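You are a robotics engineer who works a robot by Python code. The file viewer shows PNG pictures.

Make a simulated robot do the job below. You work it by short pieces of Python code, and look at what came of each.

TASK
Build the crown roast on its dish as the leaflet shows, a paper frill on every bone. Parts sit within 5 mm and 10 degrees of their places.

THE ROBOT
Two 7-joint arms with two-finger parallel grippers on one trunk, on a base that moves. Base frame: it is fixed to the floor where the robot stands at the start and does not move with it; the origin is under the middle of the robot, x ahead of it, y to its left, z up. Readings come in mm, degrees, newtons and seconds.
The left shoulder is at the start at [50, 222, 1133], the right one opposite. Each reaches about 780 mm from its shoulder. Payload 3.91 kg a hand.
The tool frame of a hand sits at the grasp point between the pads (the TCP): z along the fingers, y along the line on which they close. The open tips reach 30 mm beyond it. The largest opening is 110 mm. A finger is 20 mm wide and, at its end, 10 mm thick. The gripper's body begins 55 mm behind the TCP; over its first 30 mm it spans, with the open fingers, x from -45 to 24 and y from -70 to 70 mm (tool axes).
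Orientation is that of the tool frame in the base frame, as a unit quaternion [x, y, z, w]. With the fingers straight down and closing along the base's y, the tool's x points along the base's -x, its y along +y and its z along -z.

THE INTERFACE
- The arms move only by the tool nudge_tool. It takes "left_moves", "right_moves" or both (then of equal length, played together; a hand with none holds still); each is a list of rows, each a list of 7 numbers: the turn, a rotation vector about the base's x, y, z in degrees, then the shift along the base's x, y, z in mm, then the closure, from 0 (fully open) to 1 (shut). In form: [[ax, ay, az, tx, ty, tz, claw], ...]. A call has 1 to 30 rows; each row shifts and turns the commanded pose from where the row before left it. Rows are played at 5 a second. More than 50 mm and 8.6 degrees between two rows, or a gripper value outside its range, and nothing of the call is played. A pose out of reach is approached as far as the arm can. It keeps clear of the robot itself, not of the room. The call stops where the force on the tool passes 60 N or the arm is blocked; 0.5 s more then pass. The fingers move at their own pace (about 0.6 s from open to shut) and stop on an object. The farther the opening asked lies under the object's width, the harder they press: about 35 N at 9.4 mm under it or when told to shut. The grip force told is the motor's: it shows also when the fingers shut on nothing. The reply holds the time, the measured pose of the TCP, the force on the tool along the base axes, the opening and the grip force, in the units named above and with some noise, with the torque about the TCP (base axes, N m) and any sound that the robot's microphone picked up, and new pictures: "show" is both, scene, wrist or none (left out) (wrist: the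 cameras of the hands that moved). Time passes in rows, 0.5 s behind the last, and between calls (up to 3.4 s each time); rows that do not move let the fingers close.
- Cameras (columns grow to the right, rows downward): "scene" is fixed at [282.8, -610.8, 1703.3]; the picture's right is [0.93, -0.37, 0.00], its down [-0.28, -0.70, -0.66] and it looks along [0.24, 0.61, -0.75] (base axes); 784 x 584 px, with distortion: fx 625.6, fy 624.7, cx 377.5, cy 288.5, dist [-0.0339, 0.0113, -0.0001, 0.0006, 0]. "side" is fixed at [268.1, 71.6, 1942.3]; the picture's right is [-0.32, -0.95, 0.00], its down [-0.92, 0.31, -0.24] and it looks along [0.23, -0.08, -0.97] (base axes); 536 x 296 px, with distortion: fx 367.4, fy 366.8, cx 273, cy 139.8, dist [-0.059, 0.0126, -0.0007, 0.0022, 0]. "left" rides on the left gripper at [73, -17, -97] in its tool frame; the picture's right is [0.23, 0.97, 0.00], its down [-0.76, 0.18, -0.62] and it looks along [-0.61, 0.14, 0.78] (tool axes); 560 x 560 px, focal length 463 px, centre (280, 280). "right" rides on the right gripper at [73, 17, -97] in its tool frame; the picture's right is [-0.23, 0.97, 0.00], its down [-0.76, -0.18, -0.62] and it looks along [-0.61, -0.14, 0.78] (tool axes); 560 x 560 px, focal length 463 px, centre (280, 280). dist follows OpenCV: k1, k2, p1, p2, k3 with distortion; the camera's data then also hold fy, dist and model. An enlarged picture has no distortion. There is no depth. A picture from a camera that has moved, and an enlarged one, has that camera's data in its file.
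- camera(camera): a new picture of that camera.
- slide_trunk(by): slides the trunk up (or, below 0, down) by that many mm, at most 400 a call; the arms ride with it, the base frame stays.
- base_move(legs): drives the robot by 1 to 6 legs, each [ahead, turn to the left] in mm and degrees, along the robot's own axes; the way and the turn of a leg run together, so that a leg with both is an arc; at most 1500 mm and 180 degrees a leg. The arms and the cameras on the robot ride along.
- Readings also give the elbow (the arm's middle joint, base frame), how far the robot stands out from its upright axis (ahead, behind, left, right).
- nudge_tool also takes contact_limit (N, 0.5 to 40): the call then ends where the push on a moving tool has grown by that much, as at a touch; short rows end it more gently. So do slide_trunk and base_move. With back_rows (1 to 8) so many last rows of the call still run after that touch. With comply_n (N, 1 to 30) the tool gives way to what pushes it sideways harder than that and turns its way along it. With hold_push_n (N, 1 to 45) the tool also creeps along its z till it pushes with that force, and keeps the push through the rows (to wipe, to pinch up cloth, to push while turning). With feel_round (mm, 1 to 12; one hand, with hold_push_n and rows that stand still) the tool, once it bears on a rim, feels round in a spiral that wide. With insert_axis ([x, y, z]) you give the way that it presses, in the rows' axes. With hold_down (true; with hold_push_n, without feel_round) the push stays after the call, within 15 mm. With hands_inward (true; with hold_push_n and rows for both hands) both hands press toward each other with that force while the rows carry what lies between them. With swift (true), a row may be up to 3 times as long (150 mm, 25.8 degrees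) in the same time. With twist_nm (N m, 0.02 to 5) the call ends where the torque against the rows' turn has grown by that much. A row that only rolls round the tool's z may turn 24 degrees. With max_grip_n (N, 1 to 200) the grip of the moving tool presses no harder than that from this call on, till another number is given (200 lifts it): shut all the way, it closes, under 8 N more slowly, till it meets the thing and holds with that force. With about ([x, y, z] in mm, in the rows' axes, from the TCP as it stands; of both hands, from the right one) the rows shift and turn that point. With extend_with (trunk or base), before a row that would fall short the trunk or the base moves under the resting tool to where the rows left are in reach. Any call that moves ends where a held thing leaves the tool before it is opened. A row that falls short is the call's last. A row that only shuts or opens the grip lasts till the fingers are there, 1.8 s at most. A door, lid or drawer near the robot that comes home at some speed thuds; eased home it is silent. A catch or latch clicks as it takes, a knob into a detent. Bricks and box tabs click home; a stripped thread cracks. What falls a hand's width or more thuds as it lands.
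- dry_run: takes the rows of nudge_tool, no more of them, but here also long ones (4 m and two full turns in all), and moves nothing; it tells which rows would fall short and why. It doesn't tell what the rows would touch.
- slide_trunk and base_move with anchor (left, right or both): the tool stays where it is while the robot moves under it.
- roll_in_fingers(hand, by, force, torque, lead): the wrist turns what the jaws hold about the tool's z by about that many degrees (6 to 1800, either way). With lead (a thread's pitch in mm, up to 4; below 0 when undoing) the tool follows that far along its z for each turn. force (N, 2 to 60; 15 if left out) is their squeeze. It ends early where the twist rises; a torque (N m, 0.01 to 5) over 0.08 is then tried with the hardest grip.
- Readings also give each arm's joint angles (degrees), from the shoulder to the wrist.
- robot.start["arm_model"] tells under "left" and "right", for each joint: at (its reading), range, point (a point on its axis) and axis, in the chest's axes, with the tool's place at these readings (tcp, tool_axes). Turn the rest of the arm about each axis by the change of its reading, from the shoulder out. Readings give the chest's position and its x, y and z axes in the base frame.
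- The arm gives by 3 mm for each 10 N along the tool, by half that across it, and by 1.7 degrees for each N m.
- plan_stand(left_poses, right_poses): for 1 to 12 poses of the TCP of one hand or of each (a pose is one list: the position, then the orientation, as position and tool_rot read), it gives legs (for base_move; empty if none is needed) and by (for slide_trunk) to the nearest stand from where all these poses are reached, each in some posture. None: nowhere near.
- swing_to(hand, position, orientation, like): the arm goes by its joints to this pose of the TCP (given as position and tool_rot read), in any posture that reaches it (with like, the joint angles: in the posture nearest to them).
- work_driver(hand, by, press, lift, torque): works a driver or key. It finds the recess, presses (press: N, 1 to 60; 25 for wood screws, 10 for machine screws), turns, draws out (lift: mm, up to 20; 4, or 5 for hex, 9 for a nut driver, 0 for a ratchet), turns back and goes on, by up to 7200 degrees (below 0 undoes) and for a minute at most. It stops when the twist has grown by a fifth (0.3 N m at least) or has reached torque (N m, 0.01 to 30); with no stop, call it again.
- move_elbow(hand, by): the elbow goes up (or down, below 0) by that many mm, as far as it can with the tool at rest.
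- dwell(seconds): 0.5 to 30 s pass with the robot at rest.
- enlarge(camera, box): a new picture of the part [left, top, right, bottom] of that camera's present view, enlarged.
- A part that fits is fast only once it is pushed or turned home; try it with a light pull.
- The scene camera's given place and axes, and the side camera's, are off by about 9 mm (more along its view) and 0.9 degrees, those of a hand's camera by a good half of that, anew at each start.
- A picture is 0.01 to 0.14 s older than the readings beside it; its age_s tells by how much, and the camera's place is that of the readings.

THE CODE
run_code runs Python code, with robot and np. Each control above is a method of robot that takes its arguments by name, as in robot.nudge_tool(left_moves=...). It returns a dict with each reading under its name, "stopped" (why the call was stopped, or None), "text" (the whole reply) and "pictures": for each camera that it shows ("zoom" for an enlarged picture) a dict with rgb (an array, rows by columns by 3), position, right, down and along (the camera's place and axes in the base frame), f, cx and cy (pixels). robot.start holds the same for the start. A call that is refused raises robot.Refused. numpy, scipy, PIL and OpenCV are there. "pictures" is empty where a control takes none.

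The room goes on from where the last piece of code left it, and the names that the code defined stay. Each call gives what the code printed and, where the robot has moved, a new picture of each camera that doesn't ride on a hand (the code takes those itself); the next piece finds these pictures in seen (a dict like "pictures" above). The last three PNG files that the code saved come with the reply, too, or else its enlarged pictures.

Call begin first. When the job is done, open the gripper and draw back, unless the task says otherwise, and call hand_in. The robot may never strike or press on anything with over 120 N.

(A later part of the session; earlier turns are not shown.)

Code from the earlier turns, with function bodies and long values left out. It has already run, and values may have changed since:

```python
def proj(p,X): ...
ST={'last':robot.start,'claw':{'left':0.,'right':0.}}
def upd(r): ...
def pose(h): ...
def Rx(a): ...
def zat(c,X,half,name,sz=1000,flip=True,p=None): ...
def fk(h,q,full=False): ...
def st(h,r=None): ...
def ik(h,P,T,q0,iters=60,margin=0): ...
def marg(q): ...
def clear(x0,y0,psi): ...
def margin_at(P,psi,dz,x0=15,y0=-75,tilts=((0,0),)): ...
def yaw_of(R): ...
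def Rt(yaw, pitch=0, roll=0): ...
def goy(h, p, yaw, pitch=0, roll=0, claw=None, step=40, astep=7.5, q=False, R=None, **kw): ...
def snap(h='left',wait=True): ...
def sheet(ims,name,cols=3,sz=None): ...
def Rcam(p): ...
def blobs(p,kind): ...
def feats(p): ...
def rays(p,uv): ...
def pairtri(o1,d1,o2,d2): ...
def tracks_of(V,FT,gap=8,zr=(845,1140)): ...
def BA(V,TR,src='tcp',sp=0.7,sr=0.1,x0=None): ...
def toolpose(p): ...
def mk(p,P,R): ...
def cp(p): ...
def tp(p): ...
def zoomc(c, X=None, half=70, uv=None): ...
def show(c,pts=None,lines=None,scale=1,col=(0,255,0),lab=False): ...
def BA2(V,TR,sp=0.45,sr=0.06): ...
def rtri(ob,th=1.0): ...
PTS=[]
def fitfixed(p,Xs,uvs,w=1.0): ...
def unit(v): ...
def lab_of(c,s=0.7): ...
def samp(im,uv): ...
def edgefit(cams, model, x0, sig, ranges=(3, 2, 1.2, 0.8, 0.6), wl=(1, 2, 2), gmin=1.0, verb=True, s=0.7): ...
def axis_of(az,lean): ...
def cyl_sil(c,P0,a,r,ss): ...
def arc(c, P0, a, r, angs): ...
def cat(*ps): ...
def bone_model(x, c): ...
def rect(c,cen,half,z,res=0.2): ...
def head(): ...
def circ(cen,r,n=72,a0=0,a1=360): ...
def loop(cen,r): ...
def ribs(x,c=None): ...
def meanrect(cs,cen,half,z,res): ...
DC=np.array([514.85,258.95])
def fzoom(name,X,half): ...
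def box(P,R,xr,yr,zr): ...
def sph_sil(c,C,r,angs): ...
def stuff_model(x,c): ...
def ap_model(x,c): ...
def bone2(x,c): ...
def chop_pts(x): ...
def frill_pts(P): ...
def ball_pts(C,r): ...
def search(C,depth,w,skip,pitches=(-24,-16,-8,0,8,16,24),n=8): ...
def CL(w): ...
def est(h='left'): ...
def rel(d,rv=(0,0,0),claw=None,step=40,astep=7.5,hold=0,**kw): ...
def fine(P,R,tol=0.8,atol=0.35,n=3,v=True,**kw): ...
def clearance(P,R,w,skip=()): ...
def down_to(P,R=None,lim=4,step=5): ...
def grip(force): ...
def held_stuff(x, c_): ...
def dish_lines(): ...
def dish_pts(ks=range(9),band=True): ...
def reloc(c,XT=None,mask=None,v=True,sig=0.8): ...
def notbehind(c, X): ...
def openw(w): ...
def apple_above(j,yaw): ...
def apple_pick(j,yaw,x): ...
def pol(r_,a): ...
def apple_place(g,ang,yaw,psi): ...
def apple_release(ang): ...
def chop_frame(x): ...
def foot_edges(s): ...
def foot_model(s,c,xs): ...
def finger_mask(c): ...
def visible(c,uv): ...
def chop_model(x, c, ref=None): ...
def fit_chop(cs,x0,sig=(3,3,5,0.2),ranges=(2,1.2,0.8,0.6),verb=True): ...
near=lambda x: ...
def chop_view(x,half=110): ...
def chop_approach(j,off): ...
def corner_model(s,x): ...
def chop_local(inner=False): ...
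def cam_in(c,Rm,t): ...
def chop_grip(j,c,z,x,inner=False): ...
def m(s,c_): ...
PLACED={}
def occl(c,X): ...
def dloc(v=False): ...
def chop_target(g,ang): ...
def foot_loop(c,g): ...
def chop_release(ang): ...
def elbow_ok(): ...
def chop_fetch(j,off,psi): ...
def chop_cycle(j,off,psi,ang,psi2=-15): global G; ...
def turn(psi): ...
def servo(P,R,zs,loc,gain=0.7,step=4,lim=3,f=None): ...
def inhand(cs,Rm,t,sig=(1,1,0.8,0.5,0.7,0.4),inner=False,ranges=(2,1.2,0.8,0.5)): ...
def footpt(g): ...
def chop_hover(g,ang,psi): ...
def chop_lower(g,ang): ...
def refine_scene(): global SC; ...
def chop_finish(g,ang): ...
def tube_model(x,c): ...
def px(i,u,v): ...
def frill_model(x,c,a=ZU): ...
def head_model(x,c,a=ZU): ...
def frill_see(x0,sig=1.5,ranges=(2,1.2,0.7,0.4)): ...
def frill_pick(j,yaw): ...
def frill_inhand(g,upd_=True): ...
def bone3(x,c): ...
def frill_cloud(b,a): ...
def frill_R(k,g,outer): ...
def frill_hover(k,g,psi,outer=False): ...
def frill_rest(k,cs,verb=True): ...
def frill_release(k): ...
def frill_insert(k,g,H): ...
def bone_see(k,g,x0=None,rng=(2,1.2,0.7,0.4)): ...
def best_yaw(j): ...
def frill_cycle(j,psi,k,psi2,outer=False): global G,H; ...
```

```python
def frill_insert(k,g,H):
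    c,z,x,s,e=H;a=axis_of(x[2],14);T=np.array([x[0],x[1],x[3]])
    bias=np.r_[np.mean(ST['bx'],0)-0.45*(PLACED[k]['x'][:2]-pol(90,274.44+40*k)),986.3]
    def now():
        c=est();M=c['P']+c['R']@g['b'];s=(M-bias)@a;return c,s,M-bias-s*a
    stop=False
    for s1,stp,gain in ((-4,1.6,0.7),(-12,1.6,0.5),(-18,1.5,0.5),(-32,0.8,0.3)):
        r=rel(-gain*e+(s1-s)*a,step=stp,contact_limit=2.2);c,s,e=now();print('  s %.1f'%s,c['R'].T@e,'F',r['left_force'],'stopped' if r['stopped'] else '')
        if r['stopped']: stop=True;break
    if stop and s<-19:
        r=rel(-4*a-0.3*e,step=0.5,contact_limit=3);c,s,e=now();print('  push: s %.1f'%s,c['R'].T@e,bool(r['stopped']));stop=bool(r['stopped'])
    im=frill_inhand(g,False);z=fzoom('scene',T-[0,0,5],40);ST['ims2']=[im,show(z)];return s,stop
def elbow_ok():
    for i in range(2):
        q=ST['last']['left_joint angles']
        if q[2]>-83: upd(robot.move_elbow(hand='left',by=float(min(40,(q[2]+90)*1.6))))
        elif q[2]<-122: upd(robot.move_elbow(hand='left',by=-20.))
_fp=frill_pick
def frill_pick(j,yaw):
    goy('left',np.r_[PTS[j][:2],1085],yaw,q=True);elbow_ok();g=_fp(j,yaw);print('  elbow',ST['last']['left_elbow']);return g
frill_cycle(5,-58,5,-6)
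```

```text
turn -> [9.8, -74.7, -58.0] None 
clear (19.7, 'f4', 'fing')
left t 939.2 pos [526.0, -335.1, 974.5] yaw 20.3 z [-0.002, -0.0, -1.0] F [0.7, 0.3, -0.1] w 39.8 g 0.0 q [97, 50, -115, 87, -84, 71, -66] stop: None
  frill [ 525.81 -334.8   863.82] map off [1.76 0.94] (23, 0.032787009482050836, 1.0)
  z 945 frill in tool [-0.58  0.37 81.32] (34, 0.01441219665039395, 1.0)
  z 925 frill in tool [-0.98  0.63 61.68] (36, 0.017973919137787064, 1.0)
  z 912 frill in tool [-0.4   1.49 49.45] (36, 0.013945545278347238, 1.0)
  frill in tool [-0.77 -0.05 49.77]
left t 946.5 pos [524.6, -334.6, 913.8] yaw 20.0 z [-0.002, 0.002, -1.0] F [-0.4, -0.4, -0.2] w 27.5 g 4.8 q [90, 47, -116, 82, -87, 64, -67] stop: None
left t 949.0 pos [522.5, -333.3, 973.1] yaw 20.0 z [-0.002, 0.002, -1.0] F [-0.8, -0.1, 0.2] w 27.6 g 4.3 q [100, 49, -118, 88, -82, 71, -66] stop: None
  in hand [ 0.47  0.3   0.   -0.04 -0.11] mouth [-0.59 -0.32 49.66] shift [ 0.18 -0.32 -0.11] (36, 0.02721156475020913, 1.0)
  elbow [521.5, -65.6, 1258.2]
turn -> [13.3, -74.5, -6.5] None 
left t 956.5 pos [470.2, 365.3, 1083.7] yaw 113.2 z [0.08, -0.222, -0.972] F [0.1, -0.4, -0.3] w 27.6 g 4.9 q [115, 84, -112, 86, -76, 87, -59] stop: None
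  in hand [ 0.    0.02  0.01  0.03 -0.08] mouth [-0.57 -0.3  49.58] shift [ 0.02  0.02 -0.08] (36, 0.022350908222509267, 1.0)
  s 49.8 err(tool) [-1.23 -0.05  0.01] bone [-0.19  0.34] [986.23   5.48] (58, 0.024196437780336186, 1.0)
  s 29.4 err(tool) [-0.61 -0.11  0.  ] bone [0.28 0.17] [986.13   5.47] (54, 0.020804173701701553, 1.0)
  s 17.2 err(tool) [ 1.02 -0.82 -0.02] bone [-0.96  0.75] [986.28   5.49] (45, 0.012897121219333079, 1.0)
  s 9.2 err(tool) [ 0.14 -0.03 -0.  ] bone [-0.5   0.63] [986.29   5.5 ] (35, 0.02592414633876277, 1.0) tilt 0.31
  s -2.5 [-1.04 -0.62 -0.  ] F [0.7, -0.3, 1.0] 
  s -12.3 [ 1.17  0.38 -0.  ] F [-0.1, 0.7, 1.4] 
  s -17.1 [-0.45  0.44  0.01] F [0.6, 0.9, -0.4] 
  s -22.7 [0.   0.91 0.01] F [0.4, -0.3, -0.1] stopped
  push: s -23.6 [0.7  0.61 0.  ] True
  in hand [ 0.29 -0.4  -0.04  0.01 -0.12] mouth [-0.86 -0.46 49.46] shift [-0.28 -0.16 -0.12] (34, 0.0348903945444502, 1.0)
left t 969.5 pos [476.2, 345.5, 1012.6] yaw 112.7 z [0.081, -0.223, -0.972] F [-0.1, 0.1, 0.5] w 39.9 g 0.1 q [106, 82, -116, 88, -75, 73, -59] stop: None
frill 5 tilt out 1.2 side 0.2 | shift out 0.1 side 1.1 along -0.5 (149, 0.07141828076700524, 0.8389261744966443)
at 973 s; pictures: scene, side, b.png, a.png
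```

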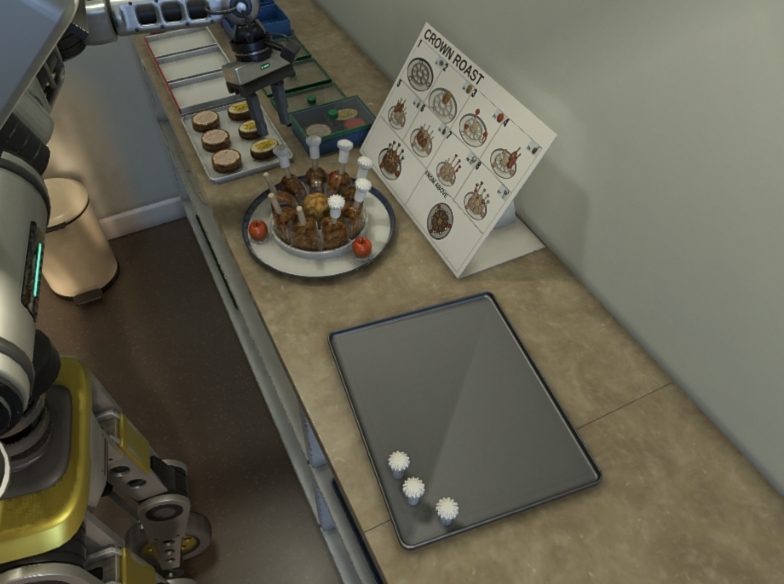

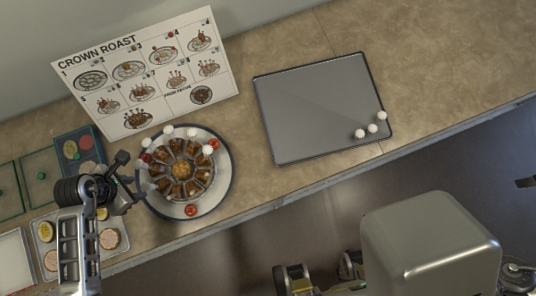

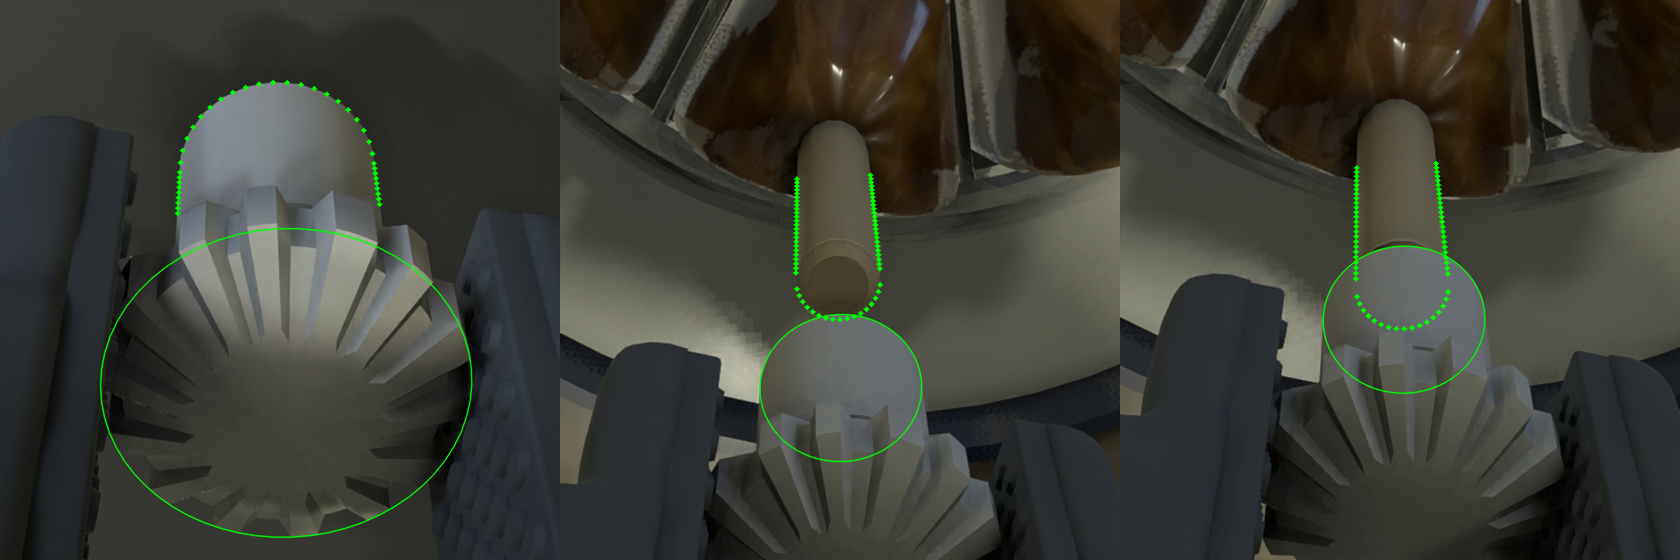

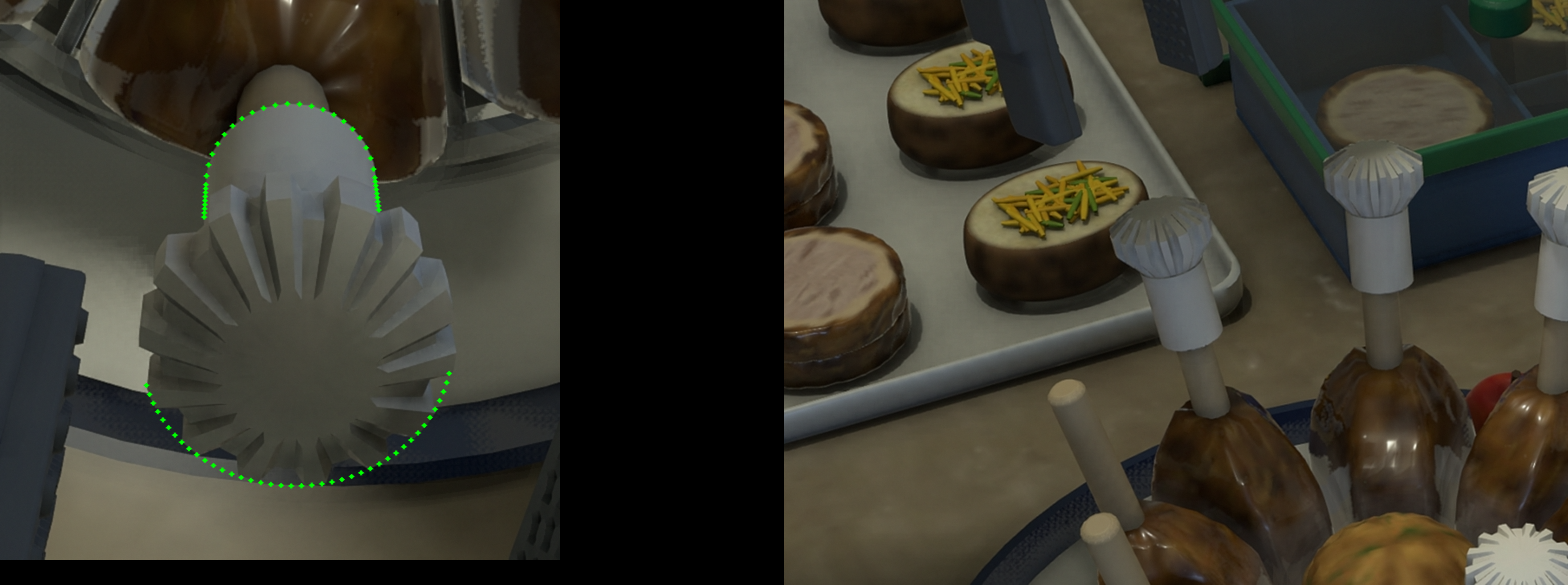

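```python
frill_cycle(4,-55,6,-2)
```

```text
turn -> [15.5, -76.4, -54.0] None 
clear (25.6, 'f3', 'fing')
left t 981.8 pos [487.4, -347.8, 976.2] yaw 110.0 z [0.001, 0.004, -1.0] F [-1.2, -0.4, 0.0] w 39.9 g 0.1 q [96, 40, -114, 86, -84, 71, 28] stop: None
  frill [ 487.2  -347.14  863.82] map off [1.18 0.26] (22, 0.010033711805215211, 1.0)
  z 945 frill in tool [ 0.76 -0.38 81.43] (31, 0.030841916287160924, 1.0)
  z 925 frill in tool [ 0.22 -0.49 60.49] (32, 0.03558693146257301, 1.0)
  z 912 frill in tool [-0.55  0.1  48.91] (30, 0.04757002625780802, 1.0)
left t 988.5 pos [486.5, -347.5, 912.3] yaw 110.0 z [-0.002, -0.003, -1.0] F [0.1, -1.1, -0.3] w 28.3 g 4.6 q [89, 37, -116, 82, -87, 64, 28] stop: None
left t 991.2 pos [488.4, -346.9, 974.0] yaw 110.0 z [-0.002, -0.003, -1.0] F [-0.3, 0.0, 0.4] w 28.3 g 4.6 q [96, 40, -113, 86, -84, 71, 28] stop: None
  in hand [ 0.59  0.07  0.01 -0.02 -0.15] mouth [-0.5  -0.37 48.76] shift [ 0.05 -0.37 -0.15] (36, 0.03765455324771831, 1.0)
  elbow [508.0, -73.5, 1258.1]
turn -> [18.4, -76.5, -1.5] None 
left t 998.4 pos [412.9, 307.1, 1081.8] yaw 154.7 z [0.211, -0.112, -0.971] F [0.0, -0.6, -0.5] w 28.3 g 4.4 q [114, 88, -110, 114, -87, 80, 2] stop: None
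  in hand [-0.07  0.14 -0.   -0.03 -0.15] mouth [-0.42 -0.36 48.6 ] shift [ 0.08  0.01 -0.15] (37, 0.03449669508940119, 1.0)
  s 49.7 err(tool) [-0.91  1.06  0.02] bone [0.36 0.92] [986.18   5.48] (60, 0.023292617553560678, 1.0)
  s 28.8 err(tool) [-0.48 -0.11  0.  ] bone [-0.05  0.07] [986.18   5.48] (53, 0.018523430414602814, 1.0)
  s 18.8 err(tool) [ 1.11 -0.15  0.  ] bone [ 0.16 -0.33] [986.31   5.5 ] (40, 0.013013186724385364, 1.0)
  s 7.8 err(tool) [ 0.73 -0.43 -0.  ] bone [-1.21  0.4 ] [986.28   5.49] (31, 0.013667275198454159, 1.0) tilt 0.32
  s -4.2 [0.84 0.7  0.01] F [-0.1, 0.2, 0.8] 
  s -11.5 [0.59 0.48 0.01] F [0.1, -0.6, -0.2] 
  s -18.8 [-0.61  0.56  0.  ] F [0.2, -0.6, -0.1] 
  s -21.9 [ 0.44 -0.16 -0.  ] F [0.8, 0.2, 0.0] stopped
  push: s -23.1 [ 0.2  -0.06  0.  ] True
  in hand [ 0.21 -0.18  0.01 -0.03 -0.11] mouth [-0.52 -0.51 48.49] shift [-0.1  -0.16 -0.11] (34, 0.033236973319723584, 1.0)
left t 1011.0 pos [430.0, 300.7, 1011.4] yaw 154.6 z [0.218, -0.116, -0.969] F [-0.2, -0.7, 0.5] w 40.0 g 0.2 q [105, 84, -114, 111, -92, 66, 3] stop: None
frill 6 tilt out 3.2 side 0.3 | shift out 2.8 side -0.0 along -3.4 (114, 0.1045569400278566, 0.7982456140350878)
at 1014 s; pictures: scene, side, b.png, a.png
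```

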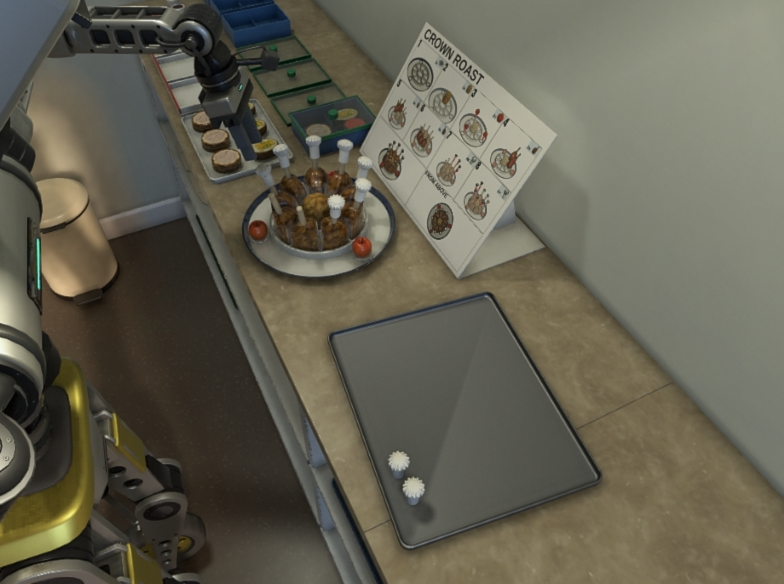

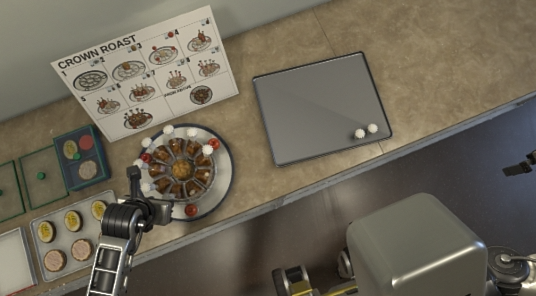

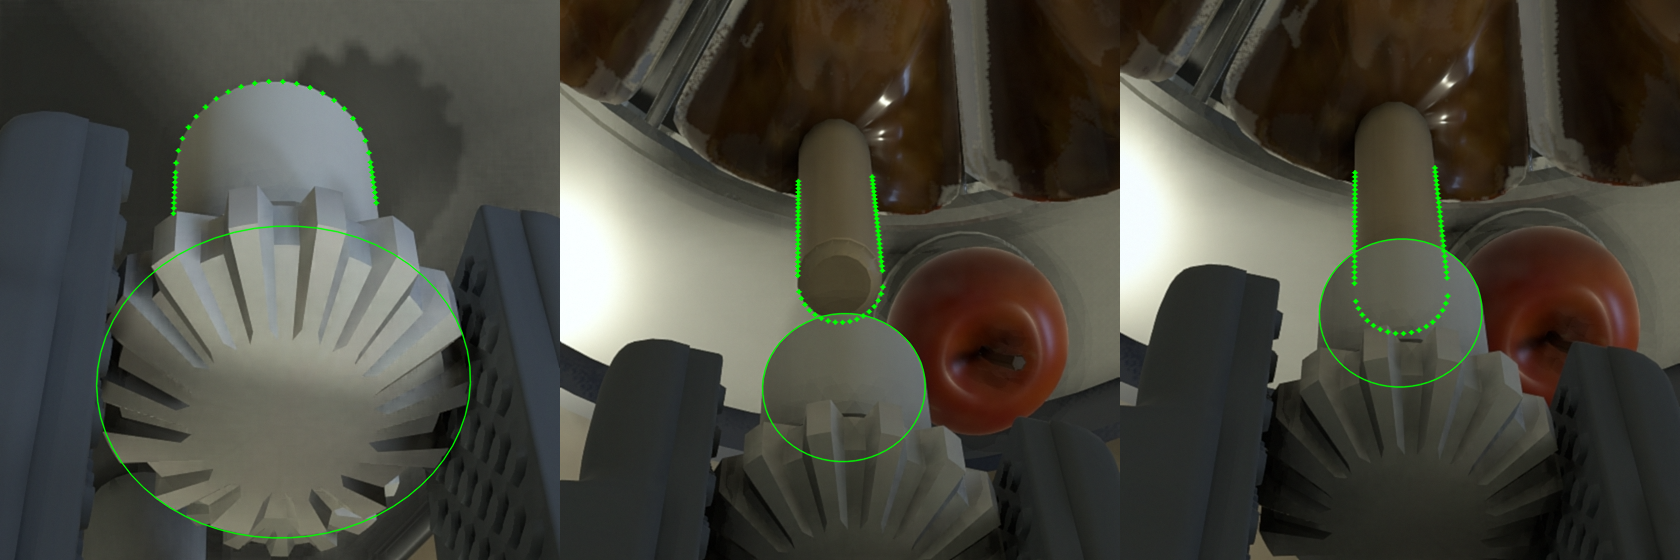

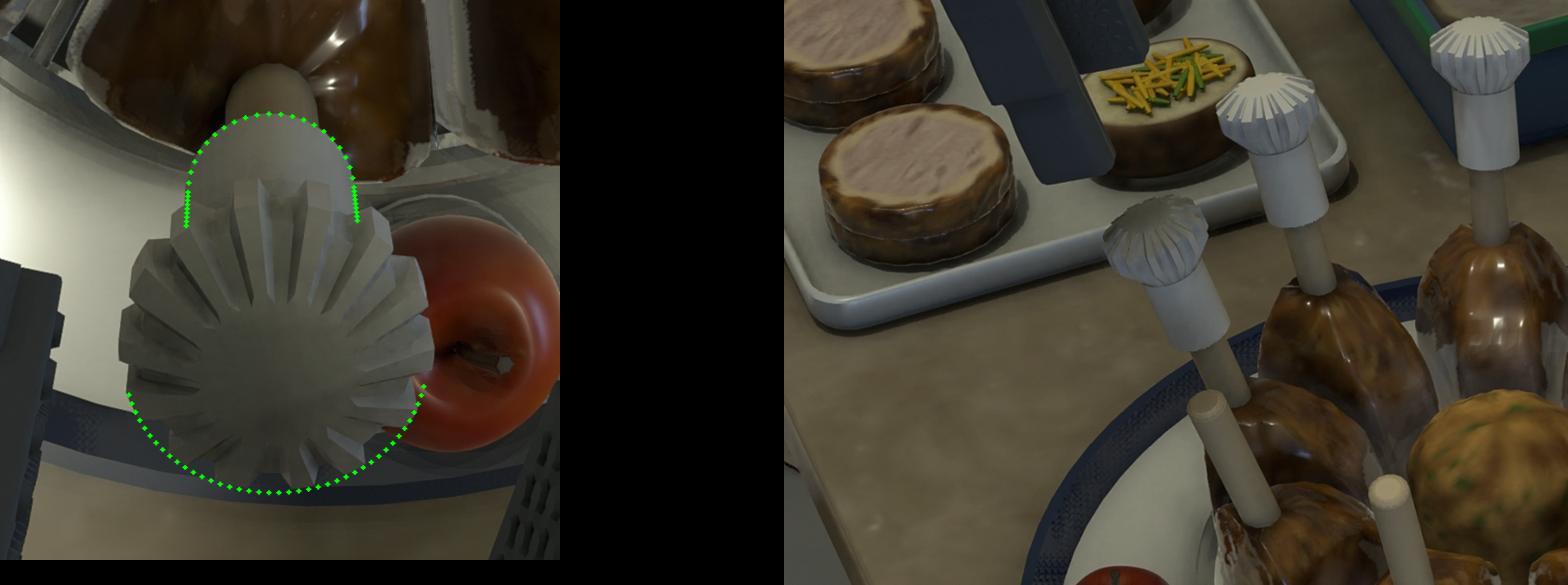

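```python
frill_cycle(3,-50,7,-2)
```

```text
turn -> [16.1, -78.2, -51.1] None 
clear (21.3, 'f2', 'fing')
left t 1023.0 pos [458.4, -303.1, 973.5] yaw 89.8 z [-0.001, -0.004, -1.0] F [0.1, -0.5, -0.1] w 40.0 g 0.1 q [96, 44, -111, 99, -88, 72, 15] stop: None
  frill [ 458.32 -304.43  863.79] map off [0.66 0.57] (20, 0.01848545984356858, 1.0)
  z 945 frill in tool [ 0.18 -0.87 81.71] (24, 0.046286912795594465, 0.9166666666666666)
  z 925 frill in tool [-0.69 -0.74 61.99] (30, 0.04048548070166043, 0.9666666666666667)
  z 912 frill in tool [-0.49  0.66 47.92] (32, 0.034789097599290275, 1.0)
  frill in tool [-0.15 -0.34 47.42]
left t 1029.9 pos [458.4, -304.4, 912.0] yaw 90.1 z [-0.003, 0.006, -1.0] F [-0.5, -0.4, 0.9] w 28.6 g 2.9 q [90, 40, -115, 94, -92, 65, 15] stop: None
left t 1032.6 pos [459.2, -306.0, 972.0] yaw 90.1 z [-0.001, 0.004, -1.0] F [0.2, 1.1, 0.5] w 28.6 g 2.6 q [96, 43, -112, 98, -88, 72, 15] stop: None
  in hand [ 0.18  0.76  0.   -0.12 -0.11] mouth [ 0.3  -0.23 47.31] shift [ 0.45 -0.23 -0.11] (36, 0.026662679447626136, 1.0)
  elbow [511.0, -35.7, 1249.5]
turn -> [15.9, -73.6, -2.6] None 
left t 1040.3 pos [405.5, 232.6, 1080.7] yaw -166.2 z [0.227, 0.04, -0.973] F [0.4, 0.2, -0.5] w 28.6 g 2.9 q [111, 79, -107, 127, -96, 84, 64] stop: None
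  in hand [-0.06 -0.    0.   -0.03 -0.11] mouth [ 0.3  -0.22 47.2 ] shift [ 0.    0.01 -0.11] (36, 0.028266876436311567, 1.0)
  s 50.8 err(tool) [-0.21  0.5   0.01] bone [ 0.64 -0.26] [986.     5.44] (53, 0.033454897633973996, 1.0)
  s 29.8 err(tool) [-0.53  0.31  0.01] bone [0.46 0.49] [986.01   5.45] (46, 0.04093644291334085, 1.0)
  s 17.8 err(tool) [ 1.23 -0.36 -0.02] bone [-0.6  -1.28] [986.28   5.49] (33, 0.022051616753487584, 1.0)
  s 8.4 err(tool) [-0.05  0.64  0.  ] bone [-0.4  -0.27] [986.29   5.5 ] (32, 0.020344931747879214, 1.0) tilt 0.09
  s -4.1 [-0.29 -0.89 -0.  ] F [-0.9, -0.9, 0.0] 
  s -11.1 [-0.34 -0.19  0.  ] F [-0.9, 0.1, -0.7] 
  s -17.7 [-0.06  0.58  0.  ] F [-0.2, -0.1, -0.1] 
  s -21.9 [ 0.29 -0.16 -0.  ] F [0.4, -0.4, 0.9] stopped
  push: s -24.1 [-0.56  0.92  0.01] True
  in hand [ 0.13  0.02 -0.01 -0.07 -0.18] mouth [ 0.31 -0.37 47.02] shift [ 0.   -0.15 -0.18] (36, 0.04084933852959455, 1.0)
left t 1053.6 pos [423.4, 235.1, 1008.8] yaw -166.3 z [0.224, 0.051, -0.973] F [-0.3, 0.7, -0.2] w 40.5 g 0.1 q [102, 76, -114, 122, -106, 73, 65] stop: None
frill 7 tilt out 2.2 side 1.2 | shift out 2.2 side 1.5 along -3.8 (125, 0.11375631783026521, 0.808)
at 1057 s; pictures: scene, side, b.png, a.png
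```

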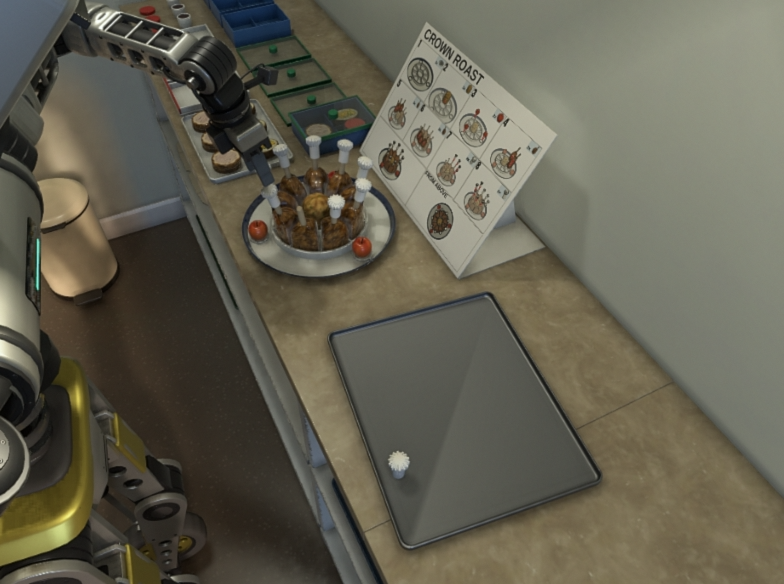

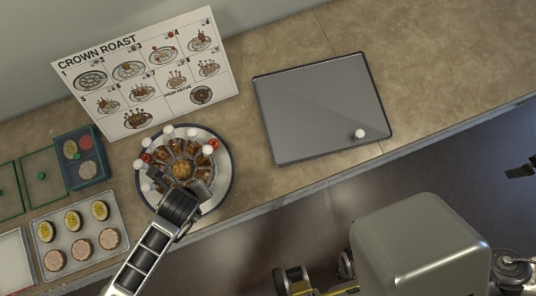

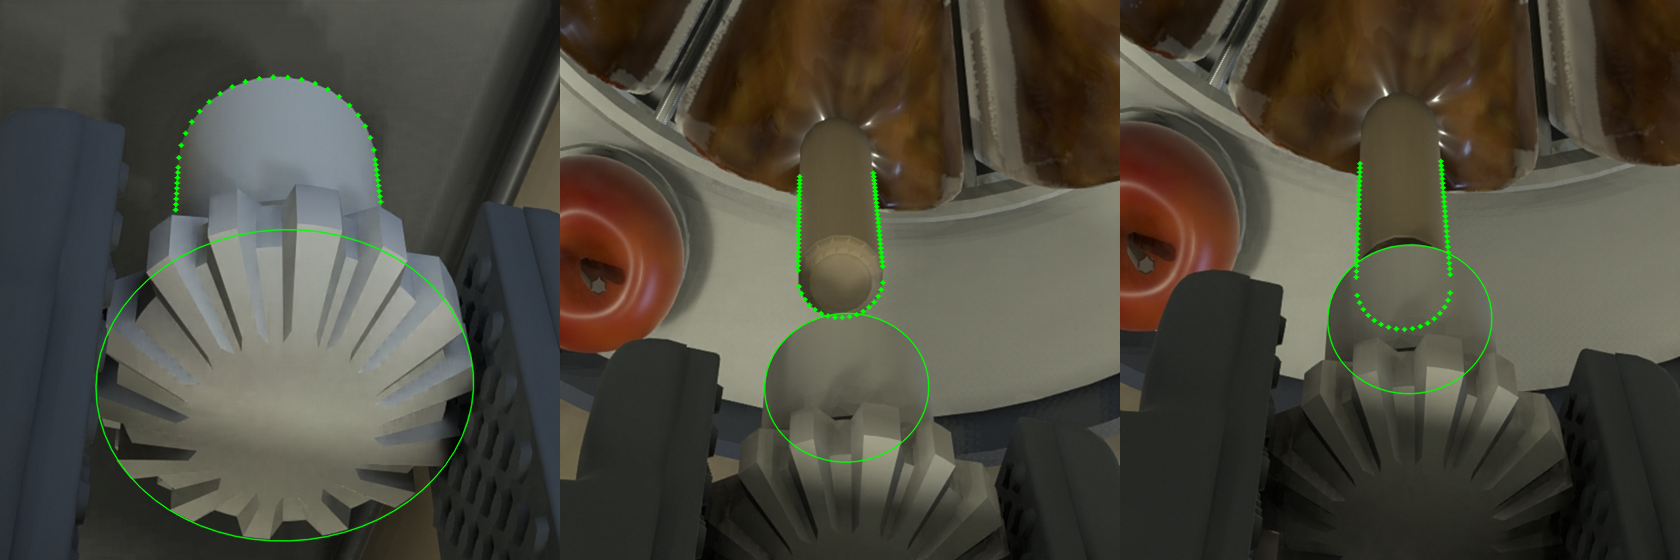

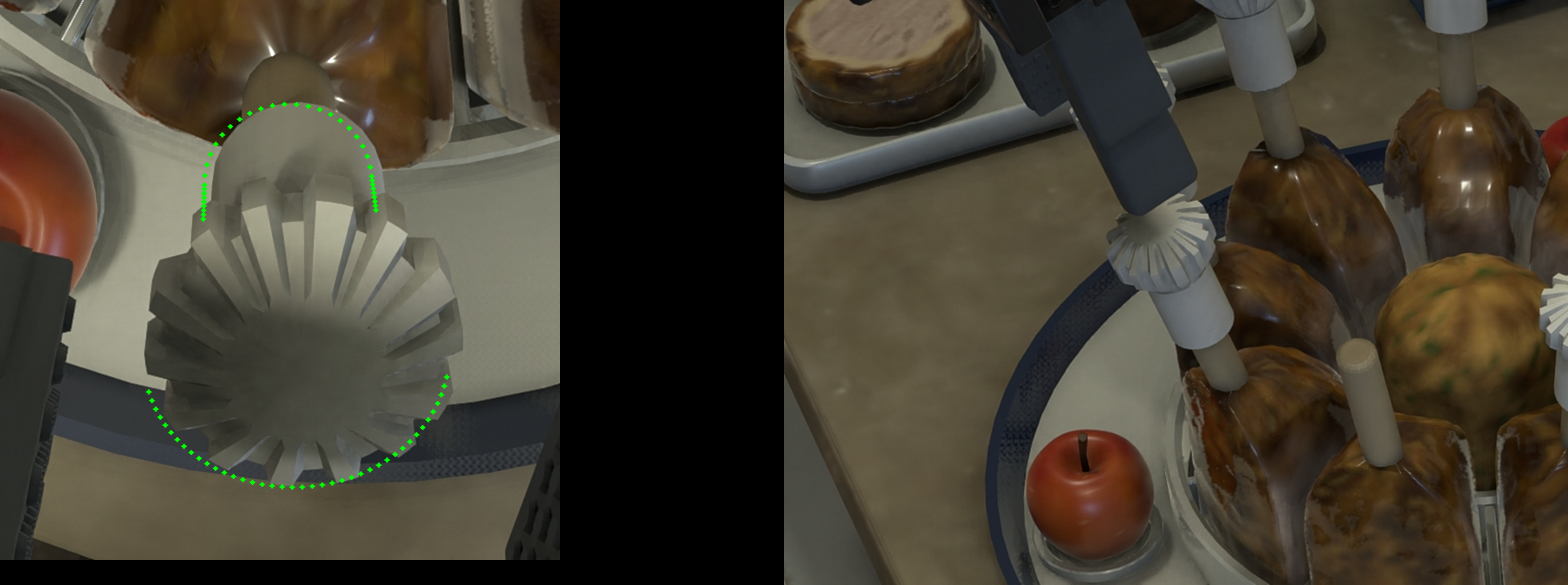

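```python
frill_cycle(2,-46,8,-4)
```

```text
turn -> [15.3, -73.4, -46.1] None 
clear (362.6, 'A2', 'box')
left t 1068.3 pos [456.9, -262.6, 975.1] yaw 110.4 z [-0.008, -0.004, -1.0] F [-0.5, -0.1, -0.9] w 39.2 g 0.1 q [94, 44, -108, 102, -90, 74, 34] stop: None
  frill [ 455.07 -262.34  863.86] map off [0.45 0.73] (29, 0.021701360812962086, 1.0)
  z 945 frill in tool [ 0.99 -0.19 81.4 ] (30, 0.025636748686879977, 0.9666666666666667)
  z 925 frill in tool [ 1.25 -0.82 60.83] (36, 0.025180652933537835, 1.0)
  z 912 frill in tool [ 0.5  -0.03 47.31] (32, 0.012070217754734148, 1.0)
left t 1074.8 pos [456.1, -260.8, 912.0] yaw 110.0 z [0.003, -0.002, -1.0] F [0.0, 0.5, 0.9] w 28.3 g 5.2 q [86, 41, -112, 98, -97, 67, 35] stop: None
left t 1077.3 pos [454.5, -262.0, 971.7] yaw 110.0 z [0.003, -0.002, -1.0] F [-0.4, -0.7, 0.6] w 28.3 g 4.9 q [93, 44, -108, 102, -92, 73, 35] stop: None
  in hand [ 0.26  0.02  0.   -0.04 -0.13] mouth [ 0.51 -0.19 47.18] shift [ 0.02 -0.19 -0.13] (38, 0.02937713477839022, 0.9736842105263158)
  elbow [506.7, 11.6, 1242.3]
turn -> [16.1, -77.6, -4.8] None 
left t 1085.3 pos [446.2, 165.3, 1083.6] yaw -125.5 z [0.147, 0.196, -0.97] F [-0.1, 1.0, -1.1] w 28.3 g 4.2 q [113, 59, -110, 118, -93, 90, 117] stop: None
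  in hand [ 0.02  0.01  0.01 -0.   -0.09] mouth [ 0.53 -0.2  47.09] shift [ 0.01 -0.01 -0.09] (35, 0.026223245837675414, 1.0)
  s 54.1 err(tool) [-0.61 -1.27 -0.01] bone [-0.14 -0.22] [986.17   5.47] (50, 0.030916627412815603, 1.0)
  s 28.2 err(tool) [-0.54 -0.37 -0.01] bone [ 0.93 -0.57] [986.03   5.45] (47, 0.036794294534988906, 0.9787234042553191)
  s 16.5 err(tool) [ 0.49 -0.28  0.  ] bone [ 0.51 -2.05] [986.28   5.49] (37, 0.014768189340894036, 1.0)
  s 10.8 err(tool) [ 0.61  0.18 -0.  ] bone [ 0.57 -1.6 ] [986.28   5.49] (36, 0.029145983772546832, 1.0) tilt 0.30
  s -4.3 [ 0.9  -1.16 -0.  ] F [-1.0, -0.5, 0.1] 
  s -12.5 [ 1.21  0.06 -0.  ] F [0.4, 0.4, 0.5] 
  s -18.9 [-0.39  0.45  0.  ] F [-0.4, 0.1, 0.3] 
  s -22.7 [0.11 0.59 0.  ] F [-0.3, 0.2, 0.2] stopped
  push: s -23.0 [-0.27  0.65  0.  ] True
  in hand [ 0.23  0.44 -0.   -0.08 -0.04] mouth [ 0.78 -0.42 47.05] shift [ 0.26 -0.21 -0.04] (36, 0.015498729304733345, 1.0)
left t 1098.0 pos [459.5, 178.5, 1009.1] yaw -124.9 z [0.14, 0.199, -0.97] F [-0.3, 0.2, -0.4] w 40.5 g 0.0 q [103, 59, -114, 114, -102, 81, 117] stop: None
frill 8 tilt out -1.3 side 0.4 | shift out 1.9 side 1.7 along -3.9 (126, 0.17868574768393106, 0.7222222222222222)
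at 1101 s; pictures: scene, side, b.png, a.png
```

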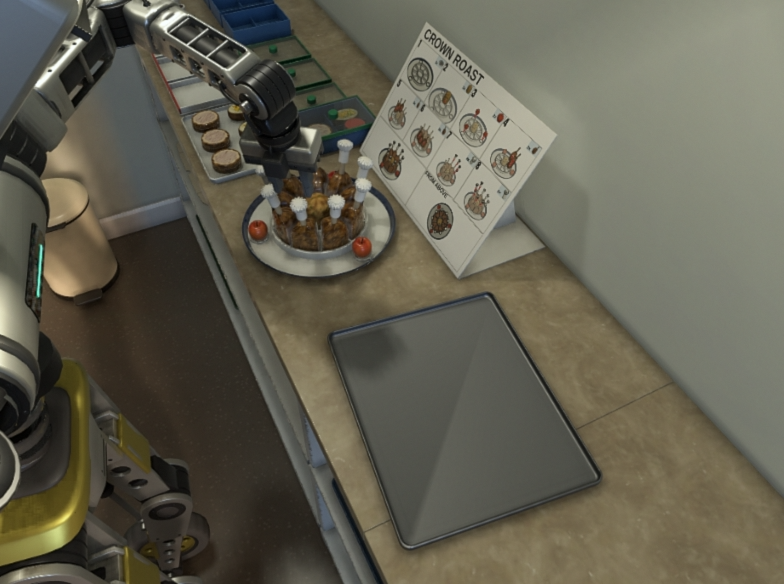

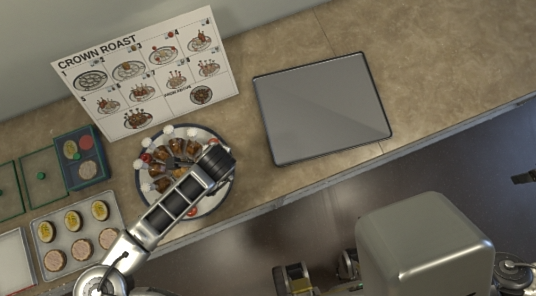

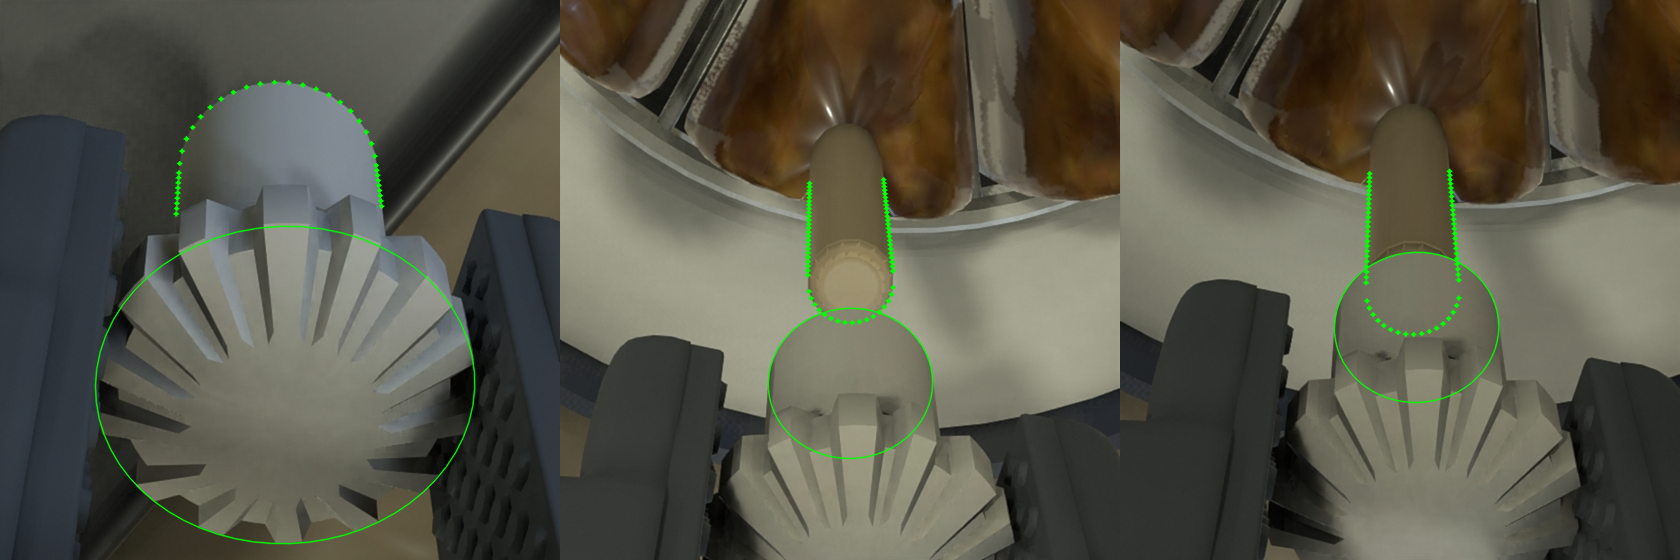

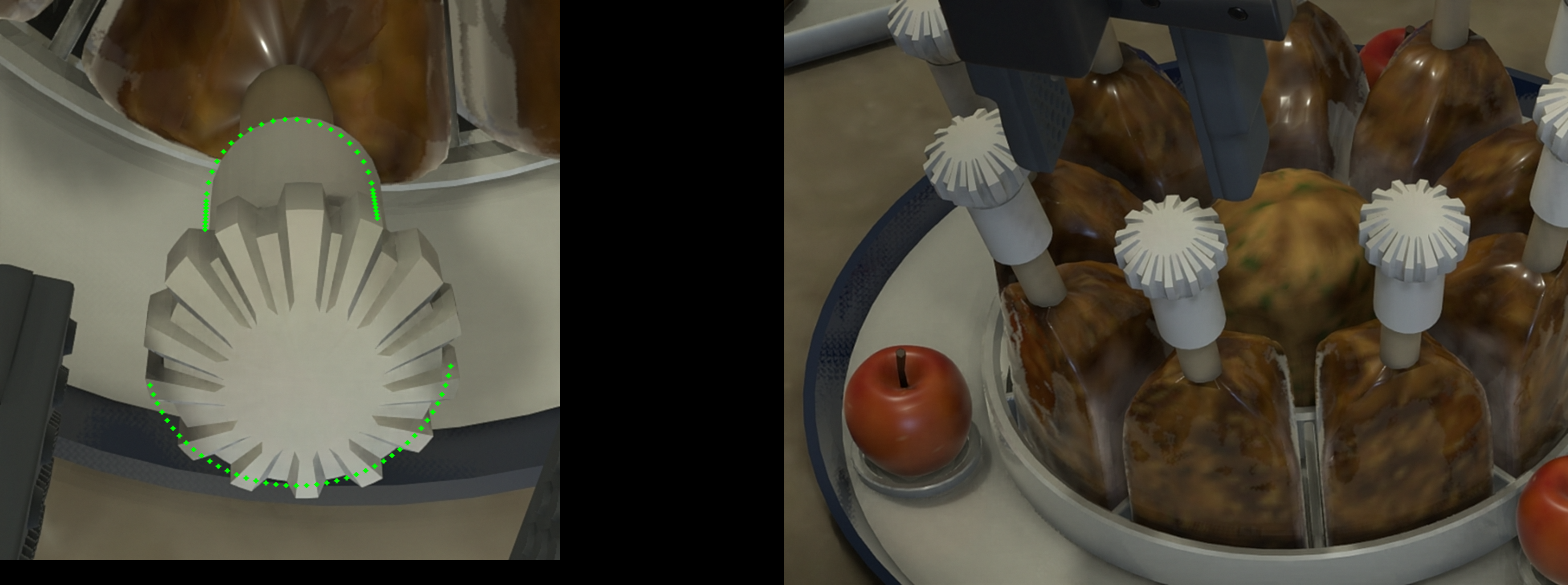

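```python
p0,R0=pose('left');goy('left',np.r_[p0[:2],1110],yaw_of(R0),q=True,step=20);goy('left',[500,230,1115],240,claw=0,q=True);elbow_ok();turn(-15)
VE=[]
for P,y in [((515,285,1120),270),((540,275,1120),215),((540,245,1120),160),((515,230,1120),105),((490,245,1120),50),((485,265,1120),0)]:
    goy('left',P,y,claw=0,q=True);upd(robot.dwell(seconds=0.5));c=dloc(True);VE.append(c)
    c['z']=[zoomc(c,np.r_[PLACED[k]['x'][:2],985],70) if visible(c,proj(c,[np.r_[PLACED[k]['x'][:2],1000],np.r_[PLACED[k]['x'][:2],960]])).all() else None for k in range(9)]
ims=[]
for k in range(9):
    cs=[c['z'][k] for c in VE if c['z'][k] is not None]
    y,b,a,m=frill_rest(k,cs,False);q=ST['fit'];ang=274.44+40*k;a0=axis_of(ang,14);T0=np.r_[pol(90,ang),986.3];b0=T0-22.7*a0
    print(k,len(cs),'mouth off %.1f head off %.1f'%(np.linalg.norm(b-b0),np.linalg.norm(b+36*a-b0-36*a0)),b+20*a-b0-20*a0,'tilt %.1f'%np.degrees(np.arccos(a@a0)),q)
    ims.append(show(cs[len(cs)//2],m(y,cs[len(cs)//2])[0]))
for ang in (54.44,174.44,294.44):
    X=np.r_[pol(116.3,ang),886.8,17.9];x=edgefit(VE,ap_model,X,[2,2,1,0.1],ranges=(1.5,1,0.8),wl=(0.2,2,1),verb=False);print('apple',x-X,ST['fit'])
X=np.r_[DC,912.5,28.3];x=edgefit(VE,lambda x,c:sph_sil(c,x[:3],x[3],np.arange(-90,91,8)),X,[2,2,1,0.1],ranges=(2,1.2,0.8),wl=(0.3,1,2),verb=False);print('stuffing',x-X,ST['fit'])
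sheet([show(c,lines=dish_lines()[:3])[:400] for c in VE],'a.png',3);sheet(ims,'b.png',5,330)
```

```text
turn -> [15.5, -72.1, -15.0] None 
reloc [0.42 0.26 0.43] n 33 med 0.05 inl 0.97
reloc [-1.09 -0.13 -0.07] n 31 med 0.04 inl 1.00
reloc [-1.02 -0.33  0.48] n 33 med 0.03 inl 1.00
reloc [-0.79  0.27  0.2 ] n 39 med 0.03 inl 0.97
reloc [0.64 0.67 0.34] n 31 med 0.03 inl 1.00
reloc [-0.2   0.9  -0.11] n 44 med 0.03 inl 1.00
0 3 mouth off 1.9 head off 2.7 [0.32 0.45 1.81] tilt 4.5 (156, 0.07610228954993842, 0.9551282051282052)
1 4 mouth off 2.3 head off 2.0 [-0.02 -0.93  1.14] tilt 4.9 (170, 0.11235137629602426, 0.8823529411764706)
2 4 mouth off 1.4 head off 1.3 [ 0.73 -0.38  1.05] tilt 0.6 (173, 0.07387264783611505, 0.8323699421965318)
3 3 mouth off 3.1 head off 1.5 [0.89 1.45 1.07] tilt 3.9 (144, 0.07828449754751929, 0.9375)
4 3 mouth off 3.1 head off 3.0 [ 2.66 -0.13  1.37] tilt 1.6 (157, 0.06791179227045045, 0.9681528662420382)
5 5 mouth off 1.8 head off 2.0 [1.04 0.55 1.45] tilt 0.6 (250, 0.06108043701698107, 0.98)
6 6 mouth off 1.3 head off 1.6 [1.   0.4  0.99] tilt 0.5 (285, 0.06952170600093377, 0.968421052631579)
7 4 mouth off 1.3 head off 1.4 [0.2  0.68 1.19] tilt 0.5 (200, 0.07603696883020203, 0.955)
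8 5 mouth off 1.4 head off 1.7 [ 0.74 -0.3   1.27] tilt 1.8 (227, 0.07727704483473093, 0.9383259911894273)
apple [ 0.52  0.99 -0.    0.01] (35, 0.08934102908839062, 0.8571428571428571)
apple [-0.44 -0.25  0.41  0.01] (35, 0.09777026337794875, 0.6857142857142857)
apple [-0.07  0.45 -0.23 -0.01] (33, 0.12810095197211102, 0.6363636363636364)
stuffing [-0.84 -0.2   0.73 -0.09] (74, 0.07503065691277071, 0.8243243243243243)
at 1119 s; pictures: scene, side, a.png, b.png
```

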